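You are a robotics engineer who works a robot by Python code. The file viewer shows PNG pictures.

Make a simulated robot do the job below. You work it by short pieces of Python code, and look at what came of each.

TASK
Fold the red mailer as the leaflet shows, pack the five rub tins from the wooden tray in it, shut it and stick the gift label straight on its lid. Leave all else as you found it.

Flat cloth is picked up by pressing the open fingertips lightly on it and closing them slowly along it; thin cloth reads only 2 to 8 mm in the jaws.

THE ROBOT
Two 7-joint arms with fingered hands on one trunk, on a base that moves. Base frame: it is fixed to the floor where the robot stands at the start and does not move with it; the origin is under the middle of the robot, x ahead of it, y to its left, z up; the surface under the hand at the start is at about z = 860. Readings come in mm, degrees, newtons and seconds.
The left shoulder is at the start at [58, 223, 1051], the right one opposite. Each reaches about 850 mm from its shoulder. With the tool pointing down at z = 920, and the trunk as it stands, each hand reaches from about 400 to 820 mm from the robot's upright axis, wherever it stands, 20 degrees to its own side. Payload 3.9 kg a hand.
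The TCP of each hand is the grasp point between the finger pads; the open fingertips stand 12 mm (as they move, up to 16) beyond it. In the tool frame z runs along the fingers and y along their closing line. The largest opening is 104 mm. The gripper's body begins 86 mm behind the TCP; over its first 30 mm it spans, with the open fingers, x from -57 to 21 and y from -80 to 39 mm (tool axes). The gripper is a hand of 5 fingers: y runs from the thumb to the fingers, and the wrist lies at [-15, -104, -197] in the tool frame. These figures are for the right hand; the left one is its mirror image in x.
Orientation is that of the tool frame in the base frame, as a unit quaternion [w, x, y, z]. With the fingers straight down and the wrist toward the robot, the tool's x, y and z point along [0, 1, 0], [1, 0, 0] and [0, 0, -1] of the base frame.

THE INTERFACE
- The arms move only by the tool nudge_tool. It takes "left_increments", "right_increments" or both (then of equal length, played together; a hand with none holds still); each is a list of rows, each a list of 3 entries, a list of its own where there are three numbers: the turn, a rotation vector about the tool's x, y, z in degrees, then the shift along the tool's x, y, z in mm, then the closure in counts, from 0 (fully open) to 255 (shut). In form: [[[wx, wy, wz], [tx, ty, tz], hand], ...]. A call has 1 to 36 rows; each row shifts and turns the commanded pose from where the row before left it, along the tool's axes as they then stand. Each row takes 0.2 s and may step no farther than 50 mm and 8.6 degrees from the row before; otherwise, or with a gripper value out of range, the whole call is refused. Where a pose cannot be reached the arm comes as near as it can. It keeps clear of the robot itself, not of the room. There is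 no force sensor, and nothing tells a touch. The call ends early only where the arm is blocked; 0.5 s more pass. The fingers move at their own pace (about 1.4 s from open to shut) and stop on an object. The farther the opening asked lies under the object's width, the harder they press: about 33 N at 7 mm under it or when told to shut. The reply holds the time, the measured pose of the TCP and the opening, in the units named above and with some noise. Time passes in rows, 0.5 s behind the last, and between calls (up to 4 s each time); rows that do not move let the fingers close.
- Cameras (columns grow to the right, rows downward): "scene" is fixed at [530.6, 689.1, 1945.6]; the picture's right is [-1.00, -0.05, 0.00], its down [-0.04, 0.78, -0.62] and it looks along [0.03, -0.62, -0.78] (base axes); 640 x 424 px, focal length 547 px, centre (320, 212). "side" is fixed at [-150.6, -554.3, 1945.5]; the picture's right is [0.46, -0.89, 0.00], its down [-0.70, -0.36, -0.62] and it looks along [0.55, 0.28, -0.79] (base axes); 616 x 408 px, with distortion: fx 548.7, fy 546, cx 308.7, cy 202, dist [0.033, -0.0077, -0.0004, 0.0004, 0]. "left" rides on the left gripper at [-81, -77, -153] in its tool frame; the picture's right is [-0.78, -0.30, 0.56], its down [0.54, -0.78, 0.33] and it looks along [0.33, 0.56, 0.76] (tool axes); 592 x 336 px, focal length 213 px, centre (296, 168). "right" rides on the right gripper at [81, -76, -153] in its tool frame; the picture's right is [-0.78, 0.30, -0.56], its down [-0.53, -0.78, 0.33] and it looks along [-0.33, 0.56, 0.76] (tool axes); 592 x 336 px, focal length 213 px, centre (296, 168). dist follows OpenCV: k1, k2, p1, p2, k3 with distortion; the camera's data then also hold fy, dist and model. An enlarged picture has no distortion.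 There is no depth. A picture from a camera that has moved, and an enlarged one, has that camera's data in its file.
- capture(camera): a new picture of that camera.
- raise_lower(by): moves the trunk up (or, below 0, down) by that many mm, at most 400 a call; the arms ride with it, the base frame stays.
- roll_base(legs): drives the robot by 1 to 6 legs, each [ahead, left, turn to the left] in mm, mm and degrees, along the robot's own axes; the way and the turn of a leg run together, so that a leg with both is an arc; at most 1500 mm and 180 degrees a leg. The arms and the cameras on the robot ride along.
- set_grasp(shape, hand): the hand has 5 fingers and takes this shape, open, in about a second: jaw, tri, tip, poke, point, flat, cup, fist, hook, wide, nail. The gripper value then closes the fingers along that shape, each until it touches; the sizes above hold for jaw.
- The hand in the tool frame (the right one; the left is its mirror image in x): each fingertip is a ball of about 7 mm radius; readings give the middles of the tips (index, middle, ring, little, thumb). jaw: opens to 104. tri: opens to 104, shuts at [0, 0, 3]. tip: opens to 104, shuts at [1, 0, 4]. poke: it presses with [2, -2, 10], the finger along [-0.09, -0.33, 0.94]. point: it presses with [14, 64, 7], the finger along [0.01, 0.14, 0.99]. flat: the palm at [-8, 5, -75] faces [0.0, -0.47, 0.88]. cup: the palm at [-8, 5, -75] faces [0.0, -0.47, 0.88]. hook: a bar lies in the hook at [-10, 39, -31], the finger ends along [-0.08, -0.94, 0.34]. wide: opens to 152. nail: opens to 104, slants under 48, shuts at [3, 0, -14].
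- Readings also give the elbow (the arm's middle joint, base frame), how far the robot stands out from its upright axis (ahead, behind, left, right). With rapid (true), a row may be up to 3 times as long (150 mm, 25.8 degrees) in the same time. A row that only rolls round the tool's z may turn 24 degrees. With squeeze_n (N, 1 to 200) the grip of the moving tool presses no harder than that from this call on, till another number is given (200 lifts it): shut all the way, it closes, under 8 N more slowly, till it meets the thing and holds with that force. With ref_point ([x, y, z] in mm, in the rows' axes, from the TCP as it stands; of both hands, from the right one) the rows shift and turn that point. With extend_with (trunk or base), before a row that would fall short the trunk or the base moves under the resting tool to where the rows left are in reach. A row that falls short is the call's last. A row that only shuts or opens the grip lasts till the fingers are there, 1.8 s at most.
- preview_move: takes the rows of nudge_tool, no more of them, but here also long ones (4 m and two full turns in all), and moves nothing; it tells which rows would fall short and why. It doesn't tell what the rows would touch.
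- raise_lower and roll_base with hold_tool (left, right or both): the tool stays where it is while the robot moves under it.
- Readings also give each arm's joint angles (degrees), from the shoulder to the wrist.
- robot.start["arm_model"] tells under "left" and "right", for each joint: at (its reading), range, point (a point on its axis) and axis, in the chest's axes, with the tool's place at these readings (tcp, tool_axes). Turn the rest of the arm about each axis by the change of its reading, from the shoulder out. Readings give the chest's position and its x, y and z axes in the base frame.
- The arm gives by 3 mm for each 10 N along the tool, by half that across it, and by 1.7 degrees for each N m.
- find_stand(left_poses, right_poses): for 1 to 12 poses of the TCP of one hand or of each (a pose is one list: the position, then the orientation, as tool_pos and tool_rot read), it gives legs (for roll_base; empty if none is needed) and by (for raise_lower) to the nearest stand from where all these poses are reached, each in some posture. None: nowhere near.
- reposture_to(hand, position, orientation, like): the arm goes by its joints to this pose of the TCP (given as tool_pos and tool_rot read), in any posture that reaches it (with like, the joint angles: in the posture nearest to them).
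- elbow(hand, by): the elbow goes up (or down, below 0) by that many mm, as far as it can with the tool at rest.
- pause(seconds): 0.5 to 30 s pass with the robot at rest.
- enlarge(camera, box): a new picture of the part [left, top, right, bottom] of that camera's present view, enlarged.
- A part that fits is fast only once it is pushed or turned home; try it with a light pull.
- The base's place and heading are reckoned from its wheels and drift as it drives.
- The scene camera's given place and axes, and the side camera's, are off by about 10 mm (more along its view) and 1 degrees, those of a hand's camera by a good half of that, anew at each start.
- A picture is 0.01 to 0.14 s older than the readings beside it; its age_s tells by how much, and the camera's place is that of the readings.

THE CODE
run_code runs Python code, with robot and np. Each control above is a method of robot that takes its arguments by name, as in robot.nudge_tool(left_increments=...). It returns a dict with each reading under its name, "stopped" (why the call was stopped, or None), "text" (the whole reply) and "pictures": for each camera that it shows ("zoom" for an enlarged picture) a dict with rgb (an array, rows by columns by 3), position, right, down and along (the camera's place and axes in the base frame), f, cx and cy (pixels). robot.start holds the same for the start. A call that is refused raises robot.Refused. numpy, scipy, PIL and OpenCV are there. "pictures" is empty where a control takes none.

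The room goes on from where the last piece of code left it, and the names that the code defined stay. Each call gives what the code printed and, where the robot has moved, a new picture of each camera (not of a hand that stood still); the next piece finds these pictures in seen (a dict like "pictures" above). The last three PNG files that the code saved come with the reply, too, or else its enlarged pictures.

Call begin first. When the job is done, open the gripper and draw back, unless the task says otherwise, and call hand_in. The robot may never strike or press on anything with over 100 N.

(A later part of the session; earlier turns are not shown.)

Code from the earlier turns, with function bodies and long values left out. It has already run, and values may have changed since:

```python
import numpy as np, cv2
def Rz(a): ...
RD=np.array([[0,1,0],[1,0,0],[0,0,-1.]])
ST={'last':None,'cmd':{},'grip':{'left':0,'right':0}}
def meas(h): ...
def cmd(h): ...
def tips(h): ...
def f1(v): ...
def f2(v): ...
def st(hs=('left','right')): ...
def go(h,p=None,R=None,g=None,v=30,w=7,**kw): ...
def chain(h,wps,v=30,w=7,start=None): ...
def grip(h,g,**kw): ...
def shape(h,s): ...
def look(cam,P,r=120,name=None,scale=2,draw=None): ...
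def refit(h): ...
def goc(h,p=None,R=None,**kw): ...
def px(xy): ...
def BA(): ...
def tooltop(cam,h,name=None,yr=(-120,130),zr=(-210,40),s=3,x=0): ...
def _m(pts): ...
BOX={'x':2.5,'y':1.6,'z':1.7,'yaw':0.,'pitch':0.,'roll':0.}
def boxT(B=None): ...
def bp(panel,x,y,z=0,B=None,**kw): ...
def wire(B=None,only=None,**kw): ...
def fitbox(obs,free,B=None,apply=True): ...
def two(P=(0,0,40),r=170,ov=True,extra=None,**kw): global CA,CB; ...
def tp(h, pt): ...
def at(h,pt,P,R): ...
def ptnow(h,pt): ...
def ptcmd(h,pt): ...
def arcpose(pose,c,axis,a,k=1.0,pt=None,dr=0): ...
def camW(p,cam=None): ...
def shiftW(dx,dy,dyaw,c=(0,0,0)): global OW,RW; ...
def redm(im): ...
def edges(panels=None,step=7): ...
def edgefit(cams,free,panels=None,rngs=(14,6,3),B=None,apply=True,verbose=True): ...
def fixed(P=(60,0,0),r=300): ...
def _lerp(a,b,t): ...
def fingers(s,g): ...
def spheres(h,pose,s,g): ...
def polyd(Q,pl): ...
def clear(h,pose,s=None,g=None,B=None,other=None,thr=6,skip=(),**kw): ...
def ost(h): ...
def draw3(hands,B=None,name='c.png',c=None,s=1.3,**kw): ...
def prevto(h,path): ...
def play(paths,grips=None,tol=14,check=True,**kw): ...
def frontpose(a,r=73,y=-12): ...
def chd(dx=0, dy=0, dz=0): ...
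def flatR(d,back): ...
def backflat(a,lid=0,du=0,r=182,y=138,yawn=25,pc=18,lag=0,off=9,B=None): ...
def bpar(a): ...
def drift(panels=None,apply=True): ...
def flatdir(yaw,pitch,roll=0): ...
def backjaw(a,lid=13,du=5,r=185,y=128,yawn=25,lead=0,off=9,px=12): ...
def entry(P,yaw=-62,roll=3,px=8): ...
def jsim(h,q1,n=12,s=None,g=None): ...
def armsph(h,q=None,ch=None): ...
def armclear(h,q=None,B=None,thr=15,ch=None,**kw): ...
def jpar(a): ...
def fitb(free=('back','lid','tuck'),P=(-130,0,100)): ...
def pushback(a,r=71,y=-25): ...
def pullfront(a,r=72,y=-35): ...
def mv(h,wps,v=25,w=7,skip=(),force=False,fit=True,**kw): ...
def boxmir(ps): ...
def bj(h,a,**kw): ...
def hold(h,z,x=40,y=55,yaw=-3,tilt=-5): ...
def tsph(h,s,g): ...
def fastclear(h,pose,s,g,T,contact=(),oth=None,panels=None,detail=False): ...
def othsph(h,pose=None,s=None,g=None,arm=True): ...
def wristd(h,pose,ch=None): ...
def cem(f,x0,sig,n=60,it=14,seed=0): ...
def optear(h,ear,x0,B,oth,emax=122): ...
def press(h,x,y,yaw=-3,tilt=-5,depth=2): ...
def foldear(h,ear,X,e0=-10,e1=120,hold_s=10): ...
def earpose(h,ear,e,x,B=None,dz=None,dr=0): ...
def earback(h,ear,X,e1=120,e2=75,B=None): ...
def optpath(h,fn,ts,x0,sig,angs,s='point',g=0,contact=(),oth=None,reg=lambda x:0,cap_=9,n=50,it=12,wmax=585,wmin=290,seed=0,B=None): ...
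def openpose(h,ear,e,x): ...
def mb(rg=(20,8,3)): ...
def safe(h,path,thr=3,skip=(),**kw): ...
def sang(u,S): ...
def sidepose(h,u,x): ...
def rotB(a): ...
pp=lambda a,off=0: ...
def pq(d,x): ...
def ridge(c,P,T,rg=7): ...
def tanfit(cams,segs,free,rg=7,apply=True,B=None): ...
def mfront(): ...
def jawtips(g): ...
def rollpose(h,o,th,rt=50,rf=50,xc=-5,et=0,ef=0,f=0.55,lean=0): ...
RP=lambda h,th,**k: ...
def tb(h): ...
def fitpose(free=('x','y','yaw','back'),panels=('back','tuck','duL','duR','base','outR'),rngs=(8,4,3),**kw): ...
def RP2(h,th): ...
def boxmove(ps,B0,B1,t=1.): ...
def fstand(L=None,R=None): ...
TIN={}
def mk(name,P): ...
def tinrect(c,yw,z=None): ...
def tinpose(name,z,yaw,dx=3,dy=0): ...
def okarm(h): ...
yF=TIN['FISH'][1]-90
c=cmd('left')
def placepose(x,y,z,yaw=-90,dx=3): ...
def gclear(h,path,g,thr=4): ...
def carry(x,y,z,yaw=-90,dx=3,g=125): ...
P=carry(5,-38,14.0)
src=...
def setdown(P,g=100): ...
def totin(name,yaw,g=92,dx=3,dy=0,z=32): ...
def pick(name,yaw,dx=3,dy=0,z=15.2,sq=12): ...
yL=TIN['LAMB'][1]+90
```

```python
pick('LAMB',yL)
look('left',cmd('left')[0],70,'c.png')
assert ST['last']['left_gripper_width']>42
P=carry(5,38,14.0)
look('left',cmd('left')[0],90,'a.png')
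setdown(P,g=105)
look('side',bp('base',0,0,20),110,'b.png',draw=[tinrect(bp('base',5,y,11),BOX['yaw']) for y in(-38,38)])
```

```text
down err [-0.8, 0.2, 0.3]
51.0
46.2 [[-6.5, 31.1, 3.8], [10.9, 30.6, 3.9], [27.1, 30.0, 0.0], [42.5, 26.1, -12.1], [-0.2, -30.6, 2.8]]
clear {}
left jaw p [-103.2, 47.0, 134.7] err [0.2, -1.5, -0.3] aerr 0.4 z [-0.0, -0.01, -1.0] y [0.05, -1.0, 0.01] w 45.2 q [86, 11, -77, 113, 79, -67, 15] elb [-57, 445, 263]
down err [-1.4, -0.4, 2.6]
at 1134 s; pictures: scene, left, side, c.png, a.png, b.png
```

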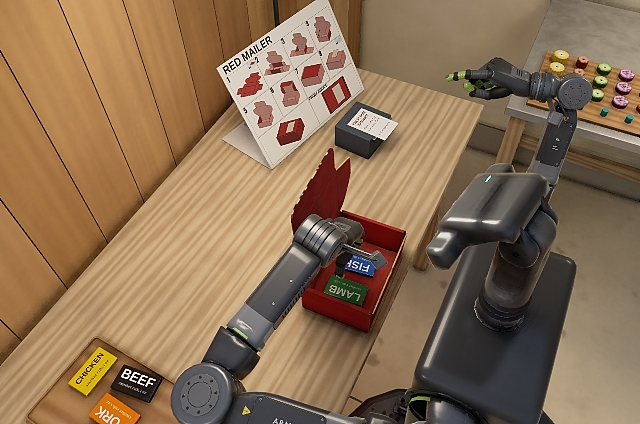

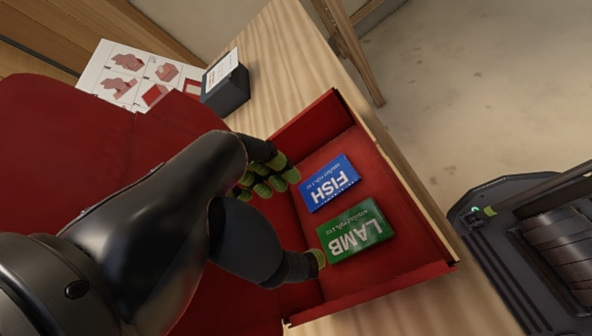

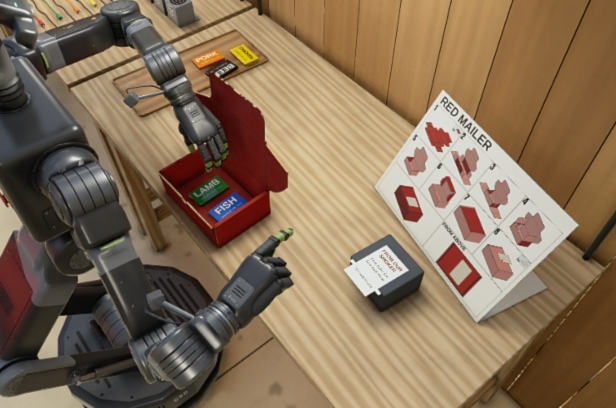

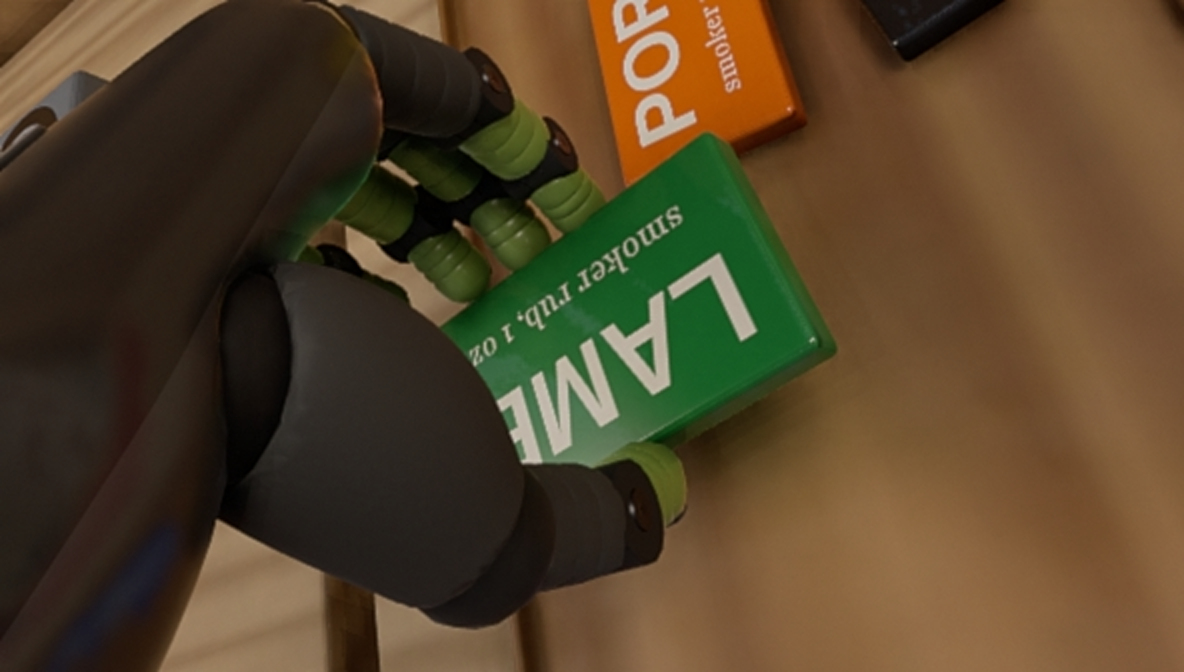

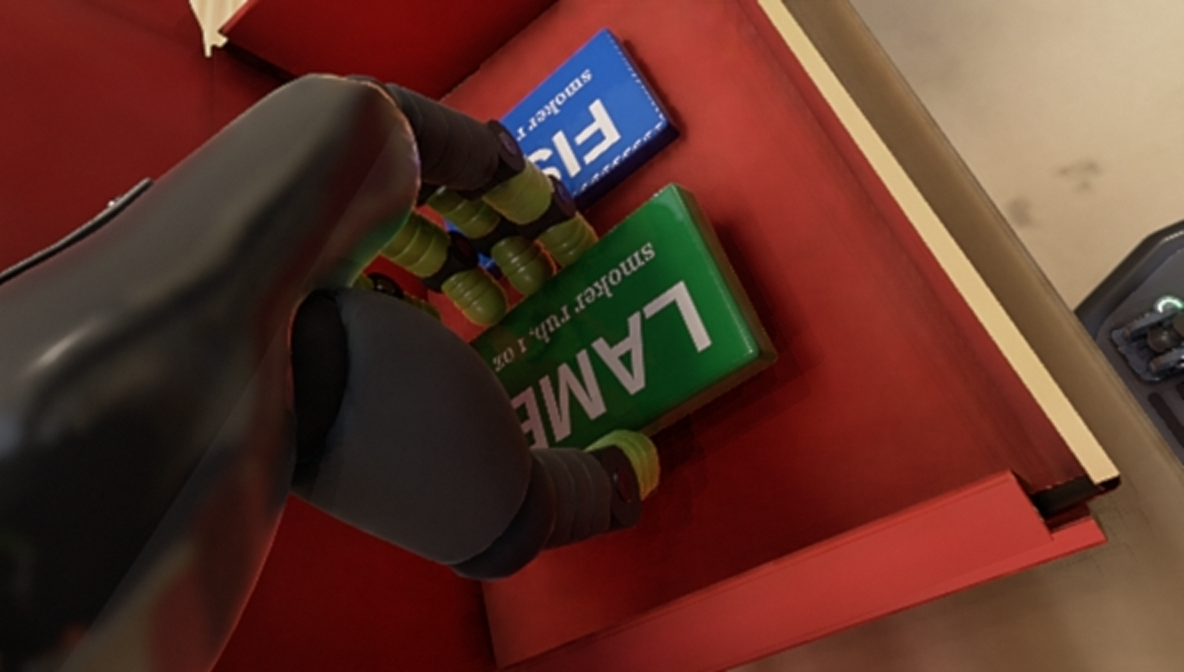

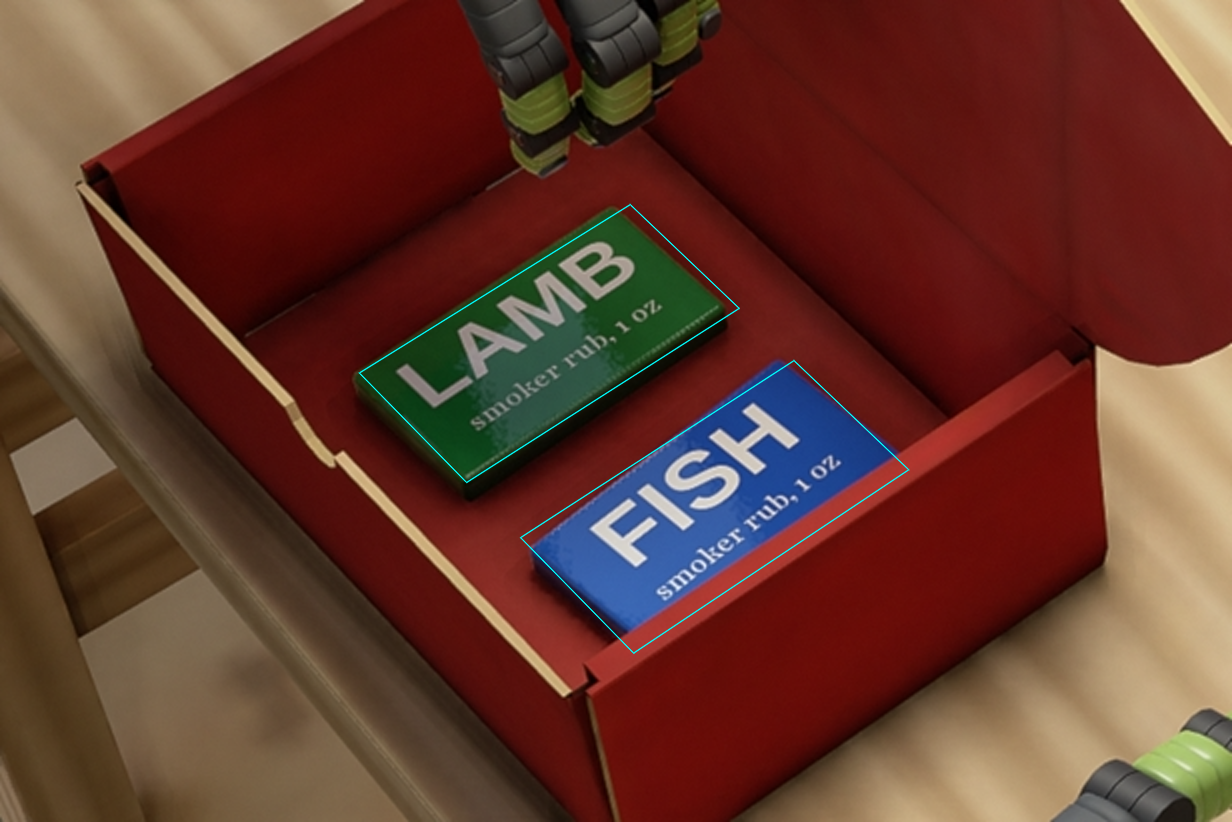

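```python
yC=TIN['CHICKEN'][1]-90
totin('CHICKEN',yC,g=104,dy=-1)
look('left',TIN['CHICKEN'][0],70,'a.png',draw=[tinrect(*v) for v in TIN.values()]); look('scene',TIN['CHICKEN'][0],60,'b.png')
print(tips('left'))
```

```text
left jaw p [280.5, 447.9, 32.5] err [0.3, 0.3, 0.2] aerr 0.2 z [0.0, 0.0, -1.0] y [1.0, -0.05, 0.0] w 60.9 q [78, 35, -75, 61, 61, -56, 26] elb [-105, 575, 232]
[[317.36367465 439.59183605  27.98567035]
 [319.58685328 456.30131163  28.3610404 ]
 [319.37199293 472.31767136  31.43188004]
 [322.60082787 489.22053257  44.70884911]
 [241.16453513 449.63909607  29.58370091]]
at 1141 s; pictures: scene, left, side, a.png, b.png
```

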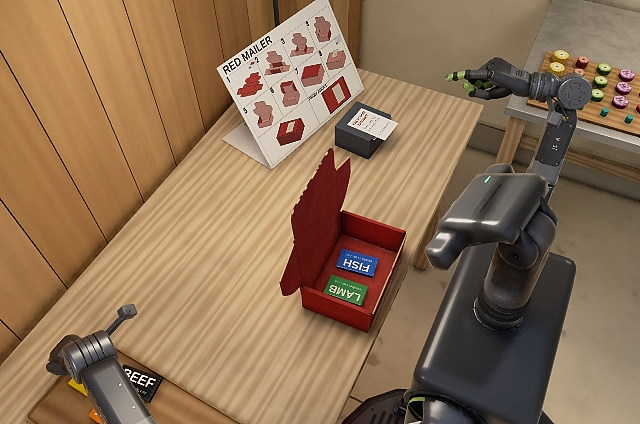

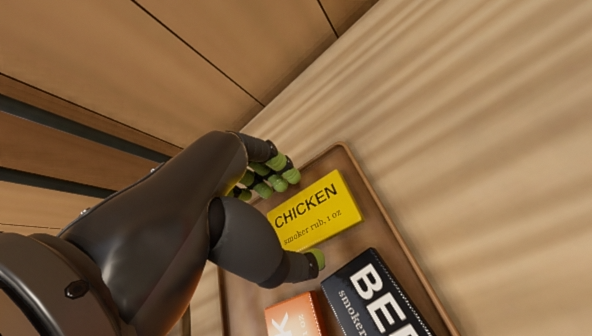

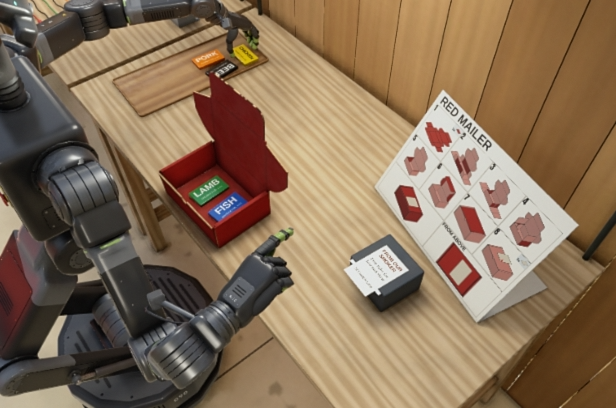

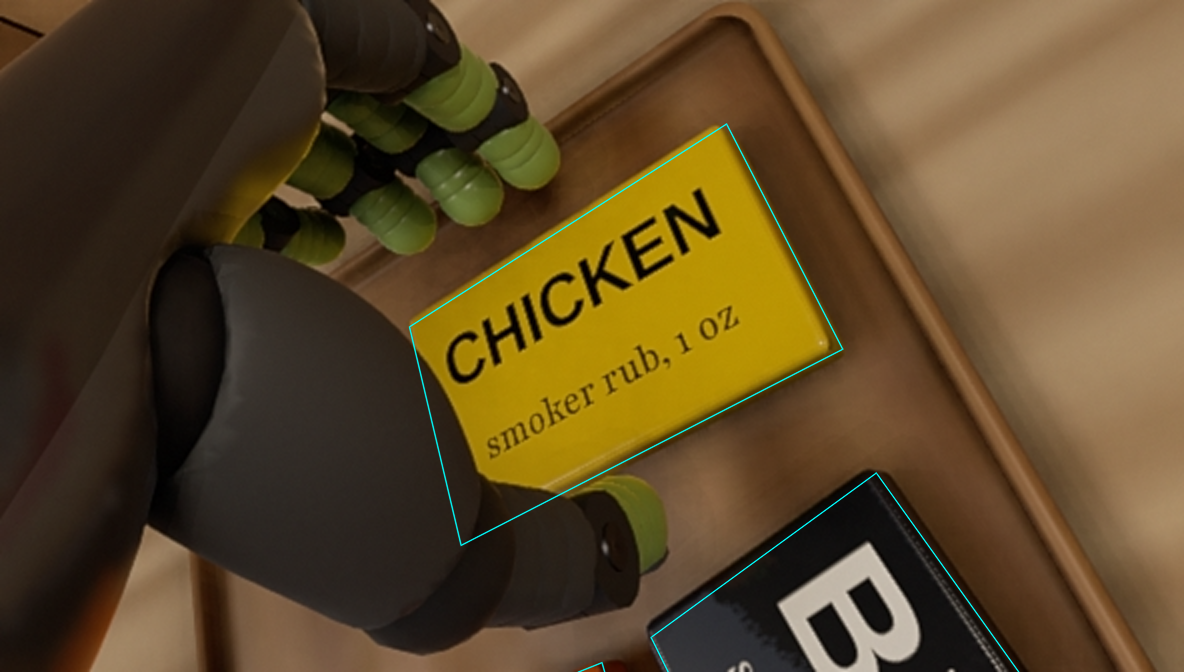

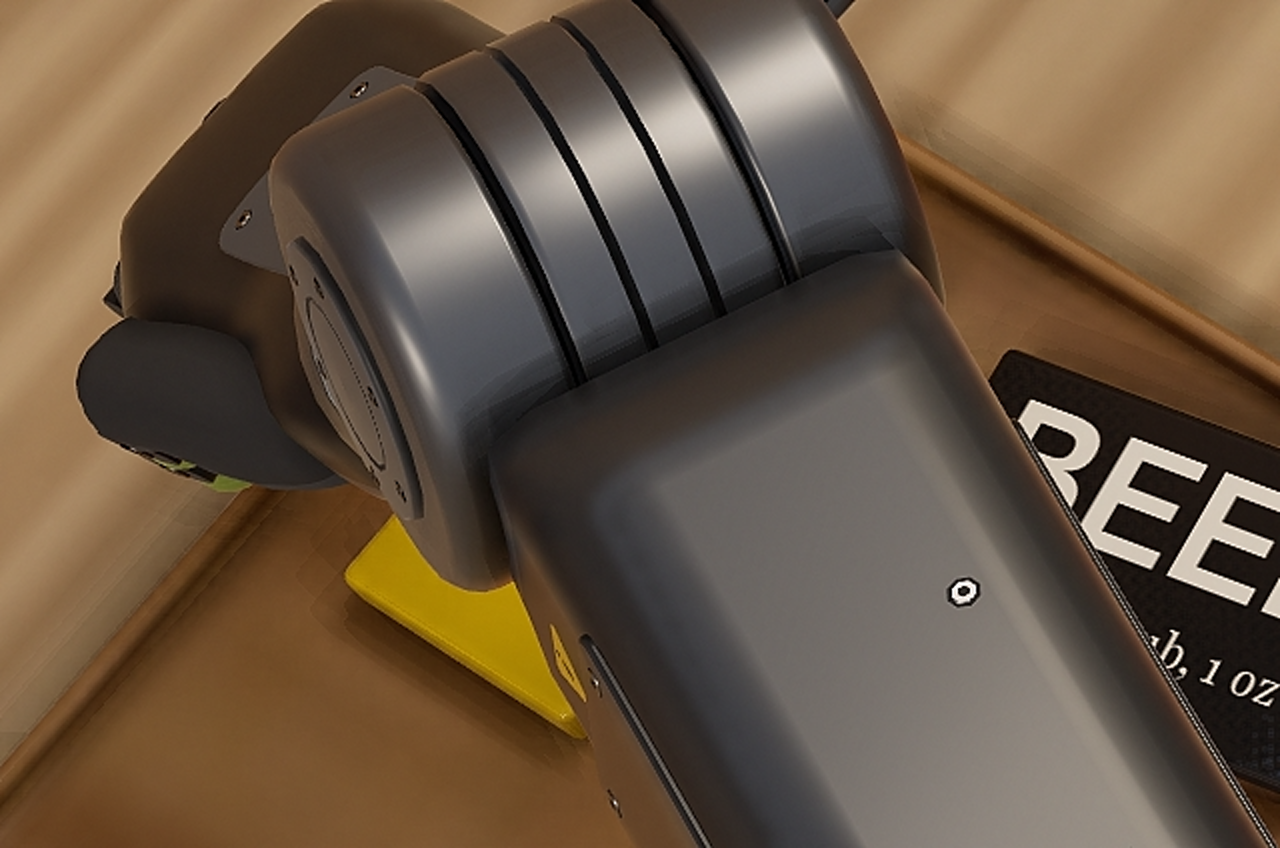

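```python
grip('left',112)
pick('CHICKEN',yC,dy=0,z=15.0)
look('left',cmd('left')[0],70,'c.png')
assert ST['last']['left_gripper_width']>42
P=carry(5,-38,25.0)
look('left',cmd('left')[0],90,'a.png'); look('side',bp('base',0,0,20),110,'b.png')
```

```text
down err [-1.9, 0.2, 2.4]
48.8
45.4 [[-5.6, 29.8, 4.0], [11.1, 30.4, 4.3], [26.8, 29.8, -0.3], [42.6, 25.4, -12.3], [0.1, -32.8, 3.5]]
clear {}
left jaw p [-99.0, -27.5, 138.3] err [0.5, -0.0, 3.3] aerr 0.2 z [-0.0, -0.0, -1.0] y [0.05, -1.0, 0.0] w 45.1 q [89, -2, -80, 100, 78, -64, 15] elb [-51, 376, 281]
ARM {'lid:arm': 23.8, 'tuck:arm': 24.7, 'duL:arm': 17.3}
at 1157 s; pictures: scene, left, side, c.png, a.png, b.png
```

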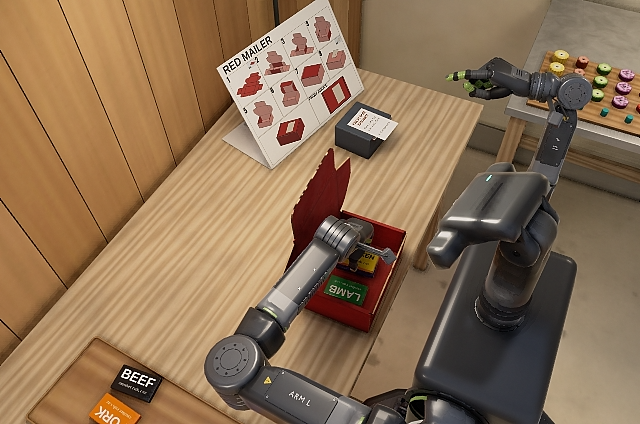

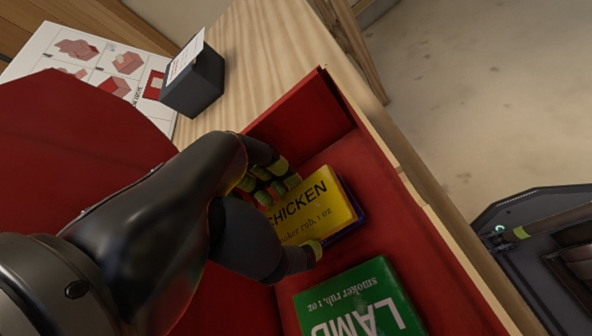

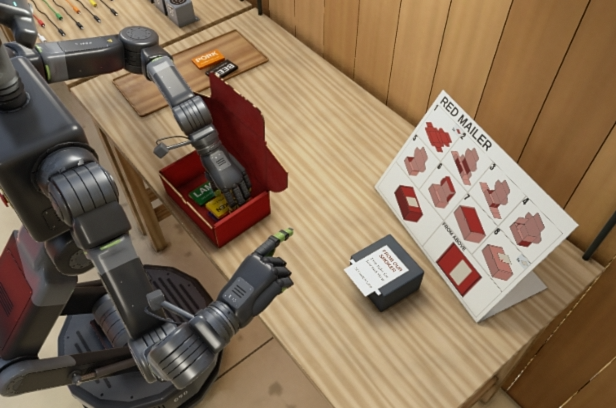

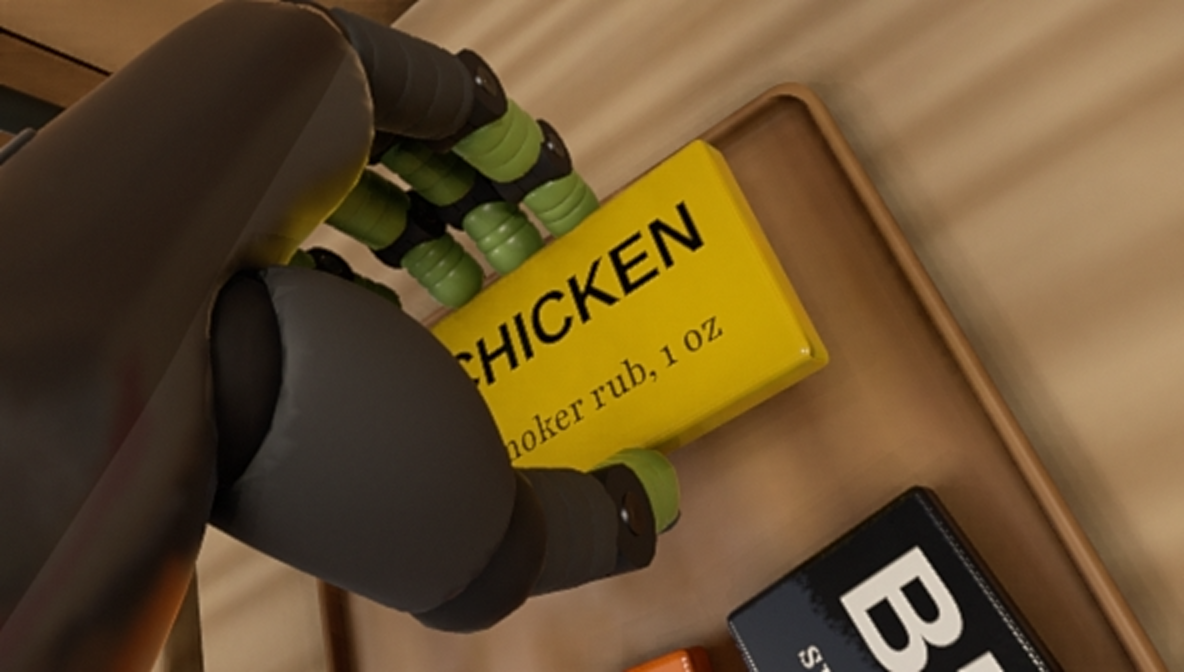

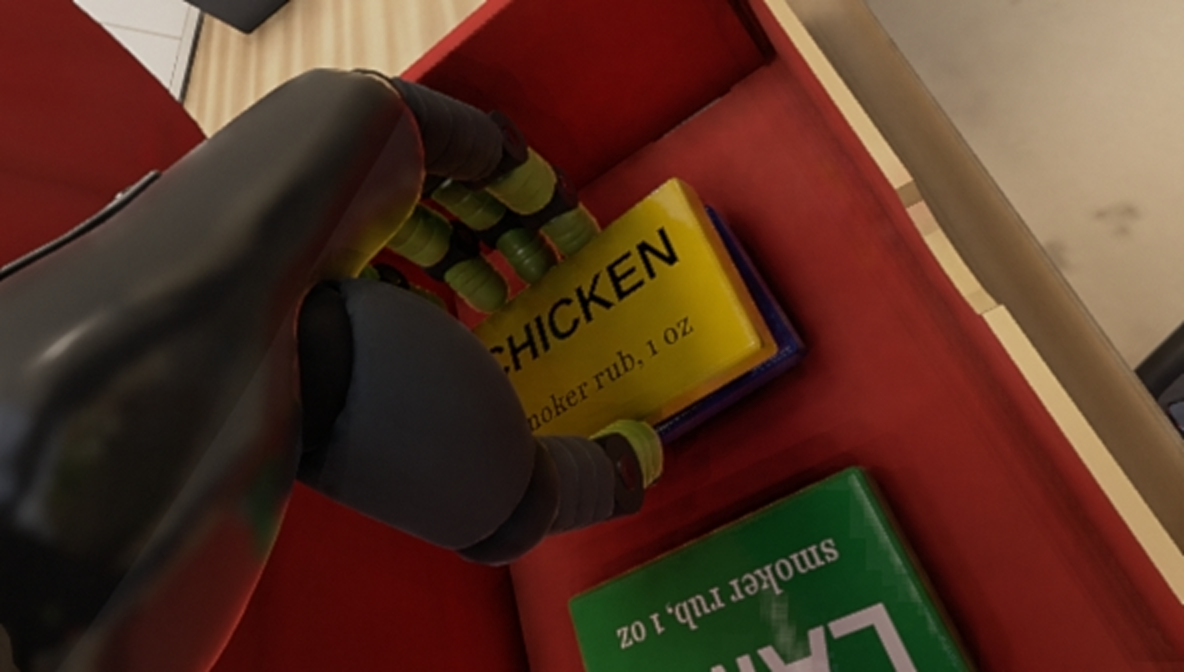

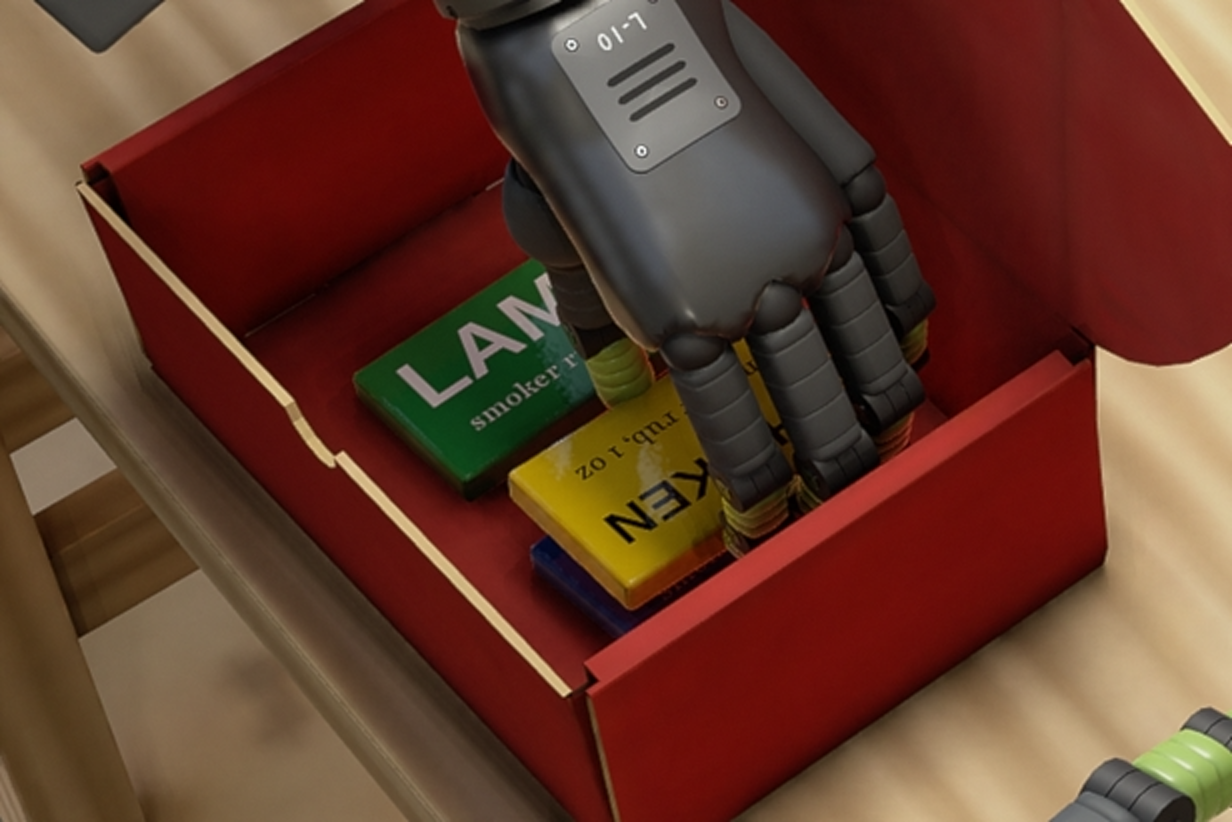

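```python
def touchdown(P,z0,z1,step=1.2,thr=1.3):
    go('left',np.r_[P[0][:2],z0],v=4); e0=0
    for z in np.arange(z0-step,z1-0.01,-step):
        go('left',np.r_[P[0][:2],z],v=2); e=meas('left')[0][2]-z; print(round(z,1),round(e,1),end=' | ')
        if e>thr: break
    return (np.r_[P[0][:2],z+0.5],P[1])
P=touchdown(P,29,23)
setdown(P,g=105)
look('side',bp('base',0,0,20),110,'c.png')
yP=TIN['PORK'][1]-90
c=cmd('left'); play({'left':chain('left',[(np.array([-122,230,135.]),c[1])],v=35)})
shape('left','tri'); grip('left',112)
totin('PORK',yP,g=112,dx=8)
print(ST['last']['left_fingertips'],tips('left'))
look('left',TIN['PORK'][0],70,'a.png',draw=[tinrect(*TIN[k]) for k in('PORK','BEEF')]); look('scene',TIN['PORK'][0],60,'b.png')
```

```text
27.8 1.5 | down err [0.8, -1.1, 1.0]
left tri p [174.3, 503.0, 33.0] err [-0.5, 0.2, 0.5] aerr 0.2 z [0.0, -0.0, -1.0] y [-0.06, -1.0, 0.0] w 57.9 q [79, 35, -67, 34, 108, -93, -96] elb [-107, 577, 241]
[[-9.2, 35.7, 3.7], [8.7, 36.7, 4.7], [25.4, -7.1, -55.0], [36.6, -8.2, -60.7], [-0.1, -37.1, 2.8]] [[162.95659392 467.89473321  29.36499101]
 [180.76088999 465.78810768  28.37546079]
 [200.11547568 508.58939297  87.99819127]
 [211.36003033 509.00612875  93.70137651]
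 [176.53939642 539.99456322  30.12787273]]
at 1175 s; pictures: scene, left, side, c.png, a.png, b.png
```

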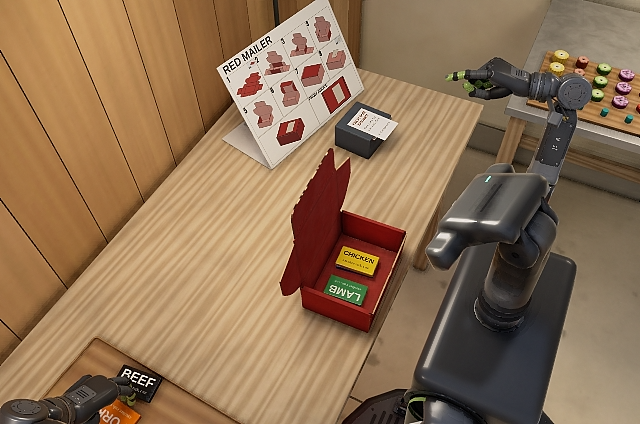

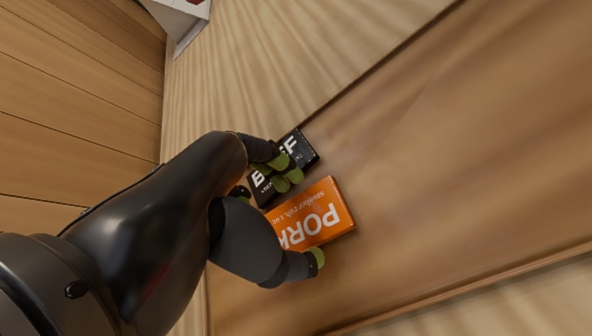

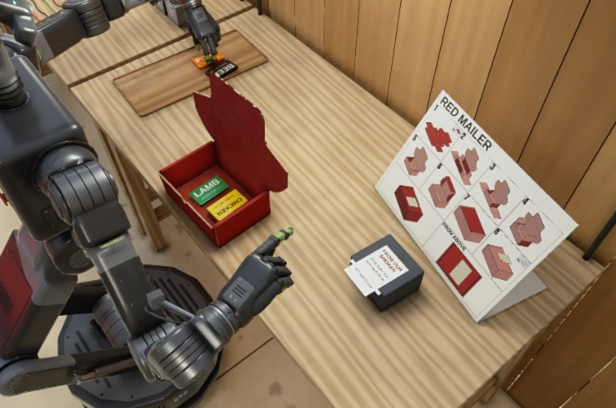

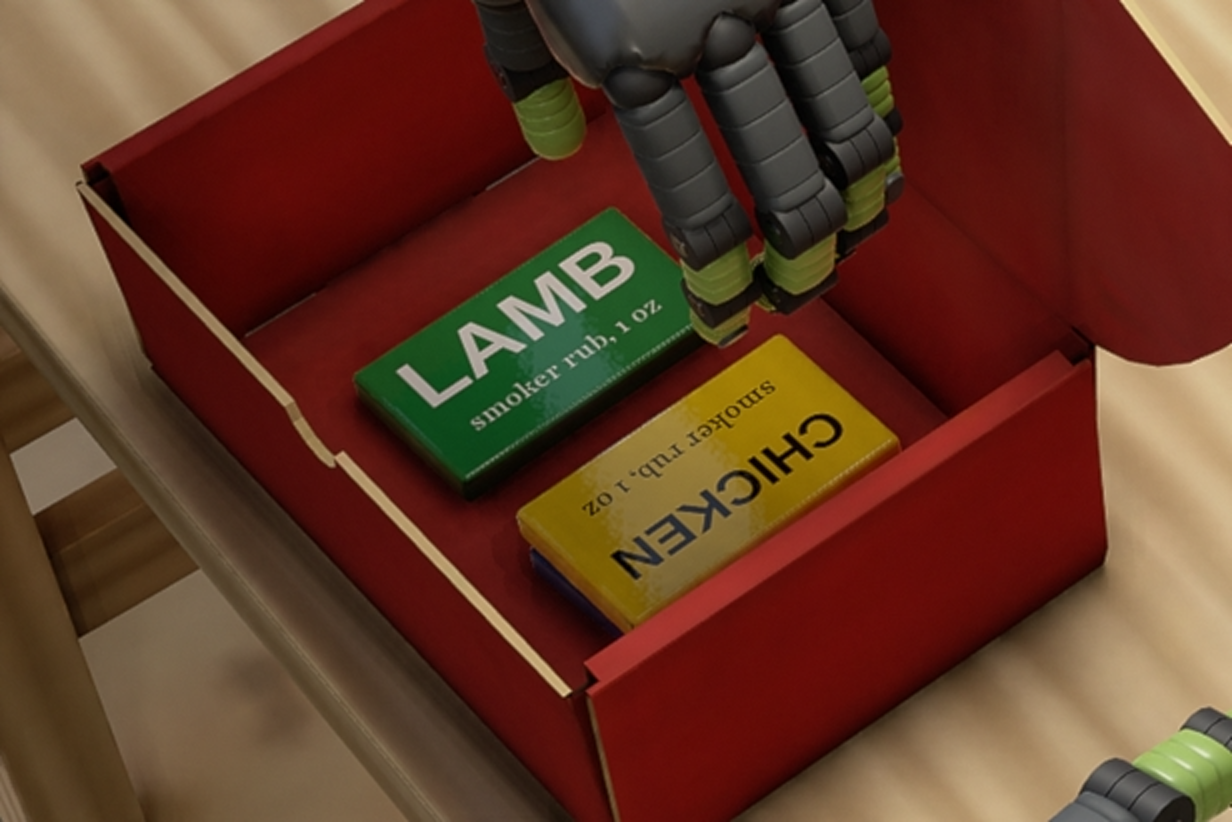

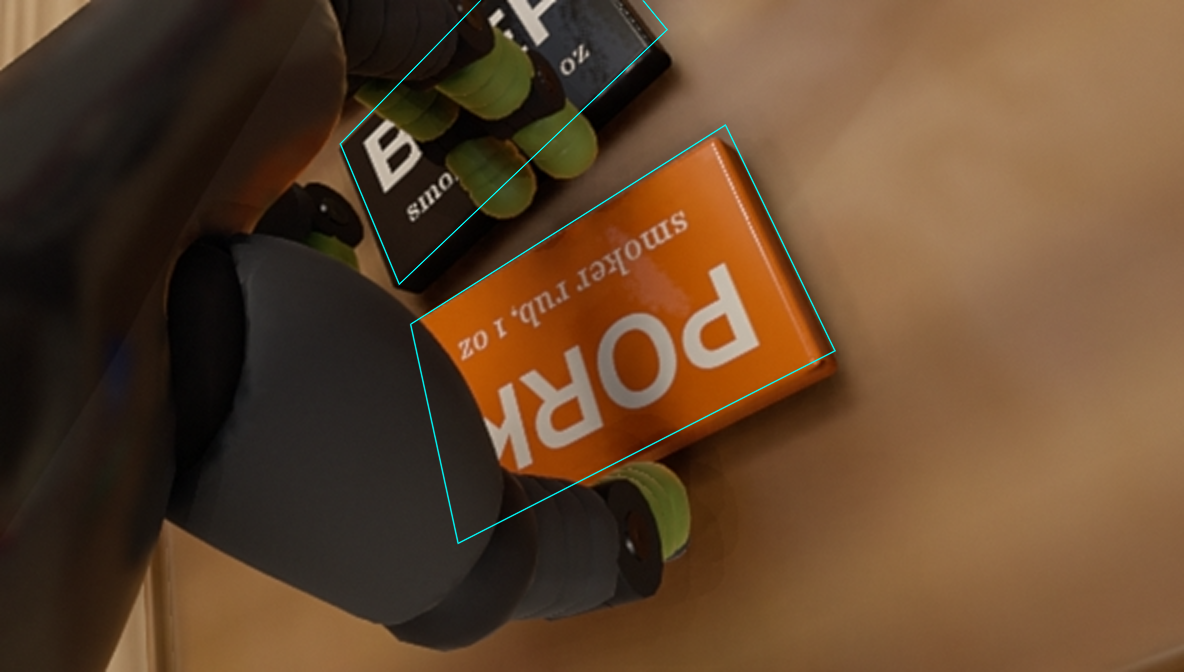

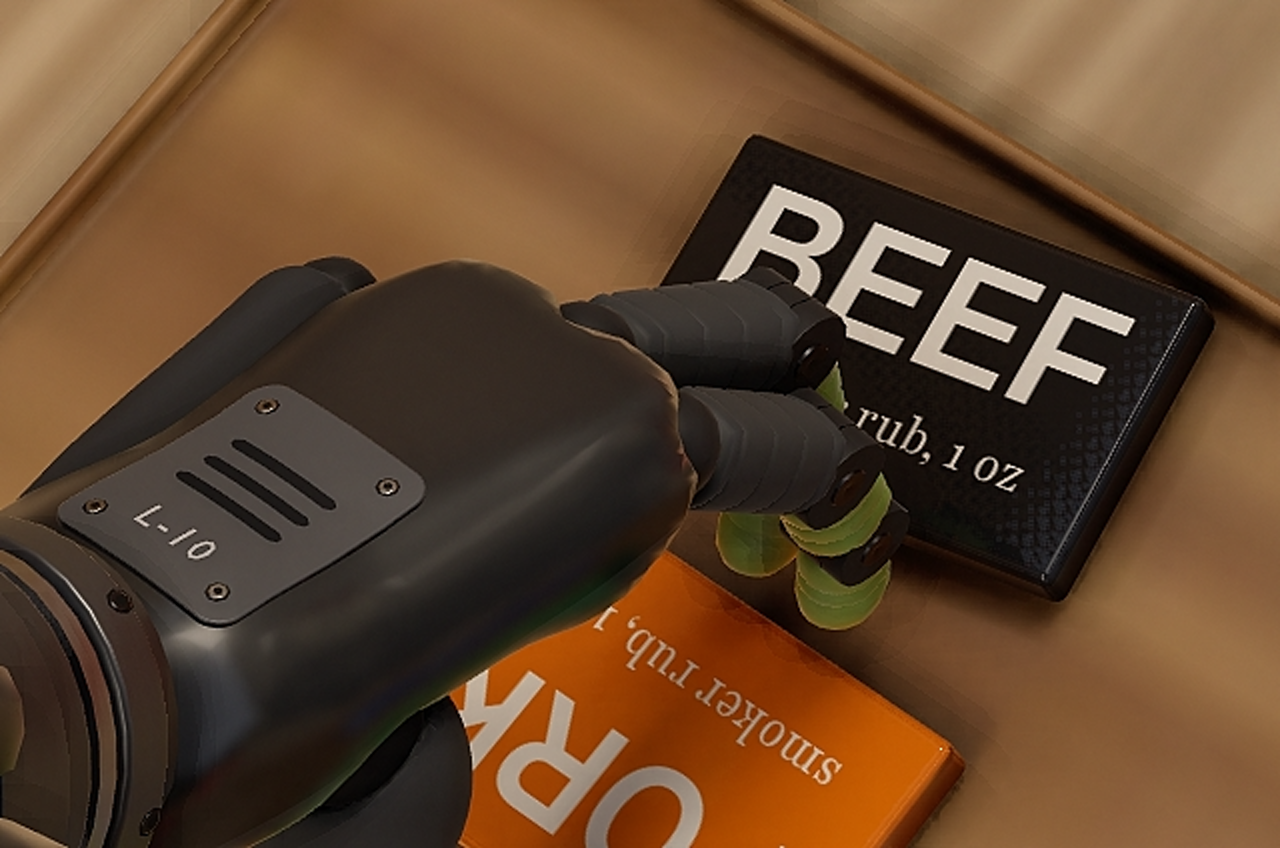

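```python
go('left',*tinpose('PORK',30,yP,9,-2.3),v=5)
pick('PORK',yP,dx=9,dy=-2.3,z=15.3)
look('left',cmd('left')[0],70,'c.png')
assert ST['last']['left_gripper_width']>42
```

```text
down err [0.9, -1.3, -0.3]
48.3
46.6 [[-9.1, 30.2, 4.5], [9.5, 29.9, 3.5], [25.3, -4.5, -65.4], [37.4, -6.7, -69.9], [-0.3, -31.3, 2.3]]
at 1181 s; pictures: scene, left, side, c.png
```

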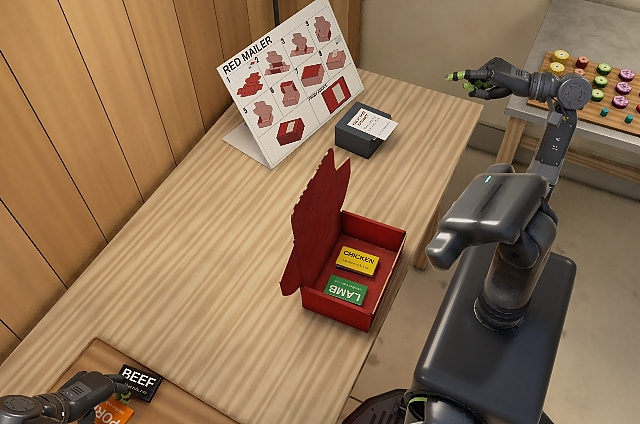

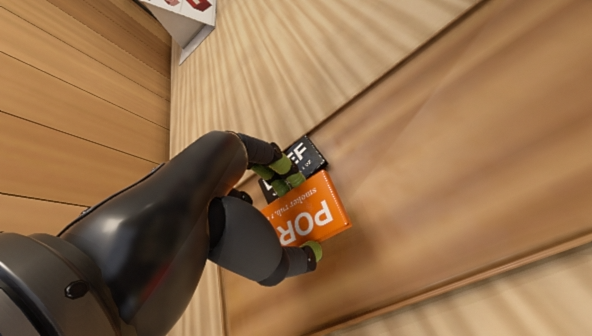

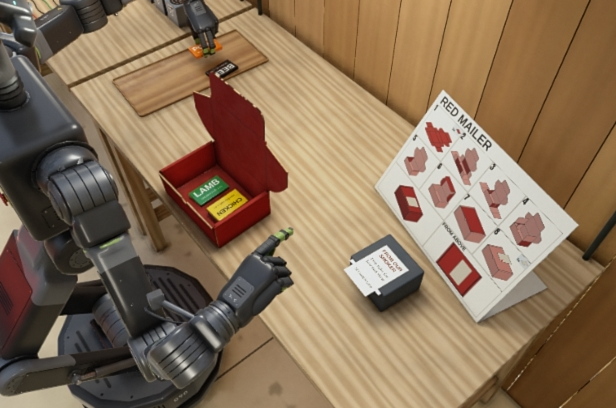

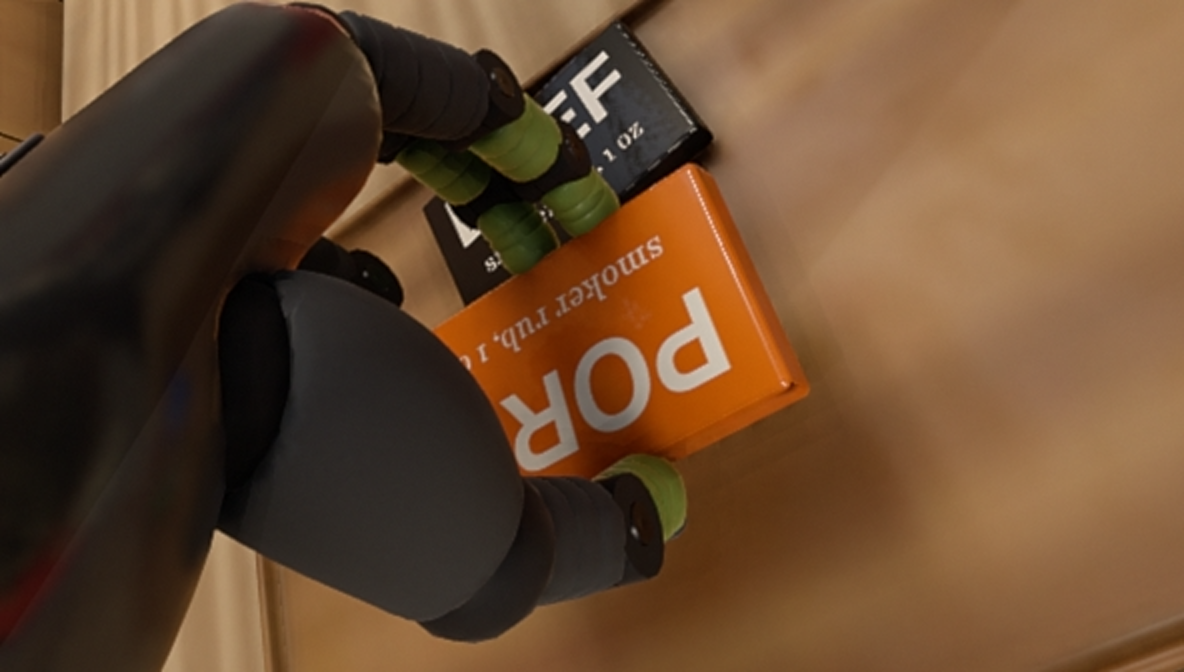

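```python
P=carry(4,38,26.0,dx=9)
P=touchdown(P,30,23)
setdown(P,g=105)
look('side',bp('base',0,0,20),110,'c.png')
c=cmd('left'); play({'left':chain('left',[(np.array([-122,230,135.]),c[1])],v=35)})
shape('left','jaw')
yB=TIN['BEEF'][1]
totin('BEEF',yB,g=0,dx=3); print(tips('left'))
look('left',TIN['BEEF'][0],80,'a.png',draw=[tinrect(*TIN['BEEF'])]); look('side',TIN['BEEF'][0],60,'b.png')
```

```text
clear {}
left tri p [-111.8, 45.1, 135.0] err [-1.4, -3.0, 0.0] aerr 0.2 z [-0.0, -0.0, -1.0] y [0.05, -1.0, 0.0] w 46.2 q [88, 11, -79, 114, 79, -66, 17] elb [-53, 446, 271]
28.8 1.3 | down err [-0.8, -1.2, 0.8]
left jaw p [184.4, 427.5, 30.3] err [-0.8, -0.4, -1.1] aerr 0.2 z [-0.0, -0.0, -1.0] y [0.99, 0.13, -0.0] w 99.2 q [74, 46, -76, 92, 47, -68, 58] elb [-149, 628, 231]
[[242.54458123 428.61011522  27.78249465]
 [241.48941418 445.81344103  25.92448397]
 [239.69543884 461.82702995  29.27211334]
 [234.91210237 477.09733395  49.0283151 ]
 [125.36578611 419.26398213  28.94429133]]
at 1205 s; pictures: scene, left, side, c.png, a.png, b.png
```

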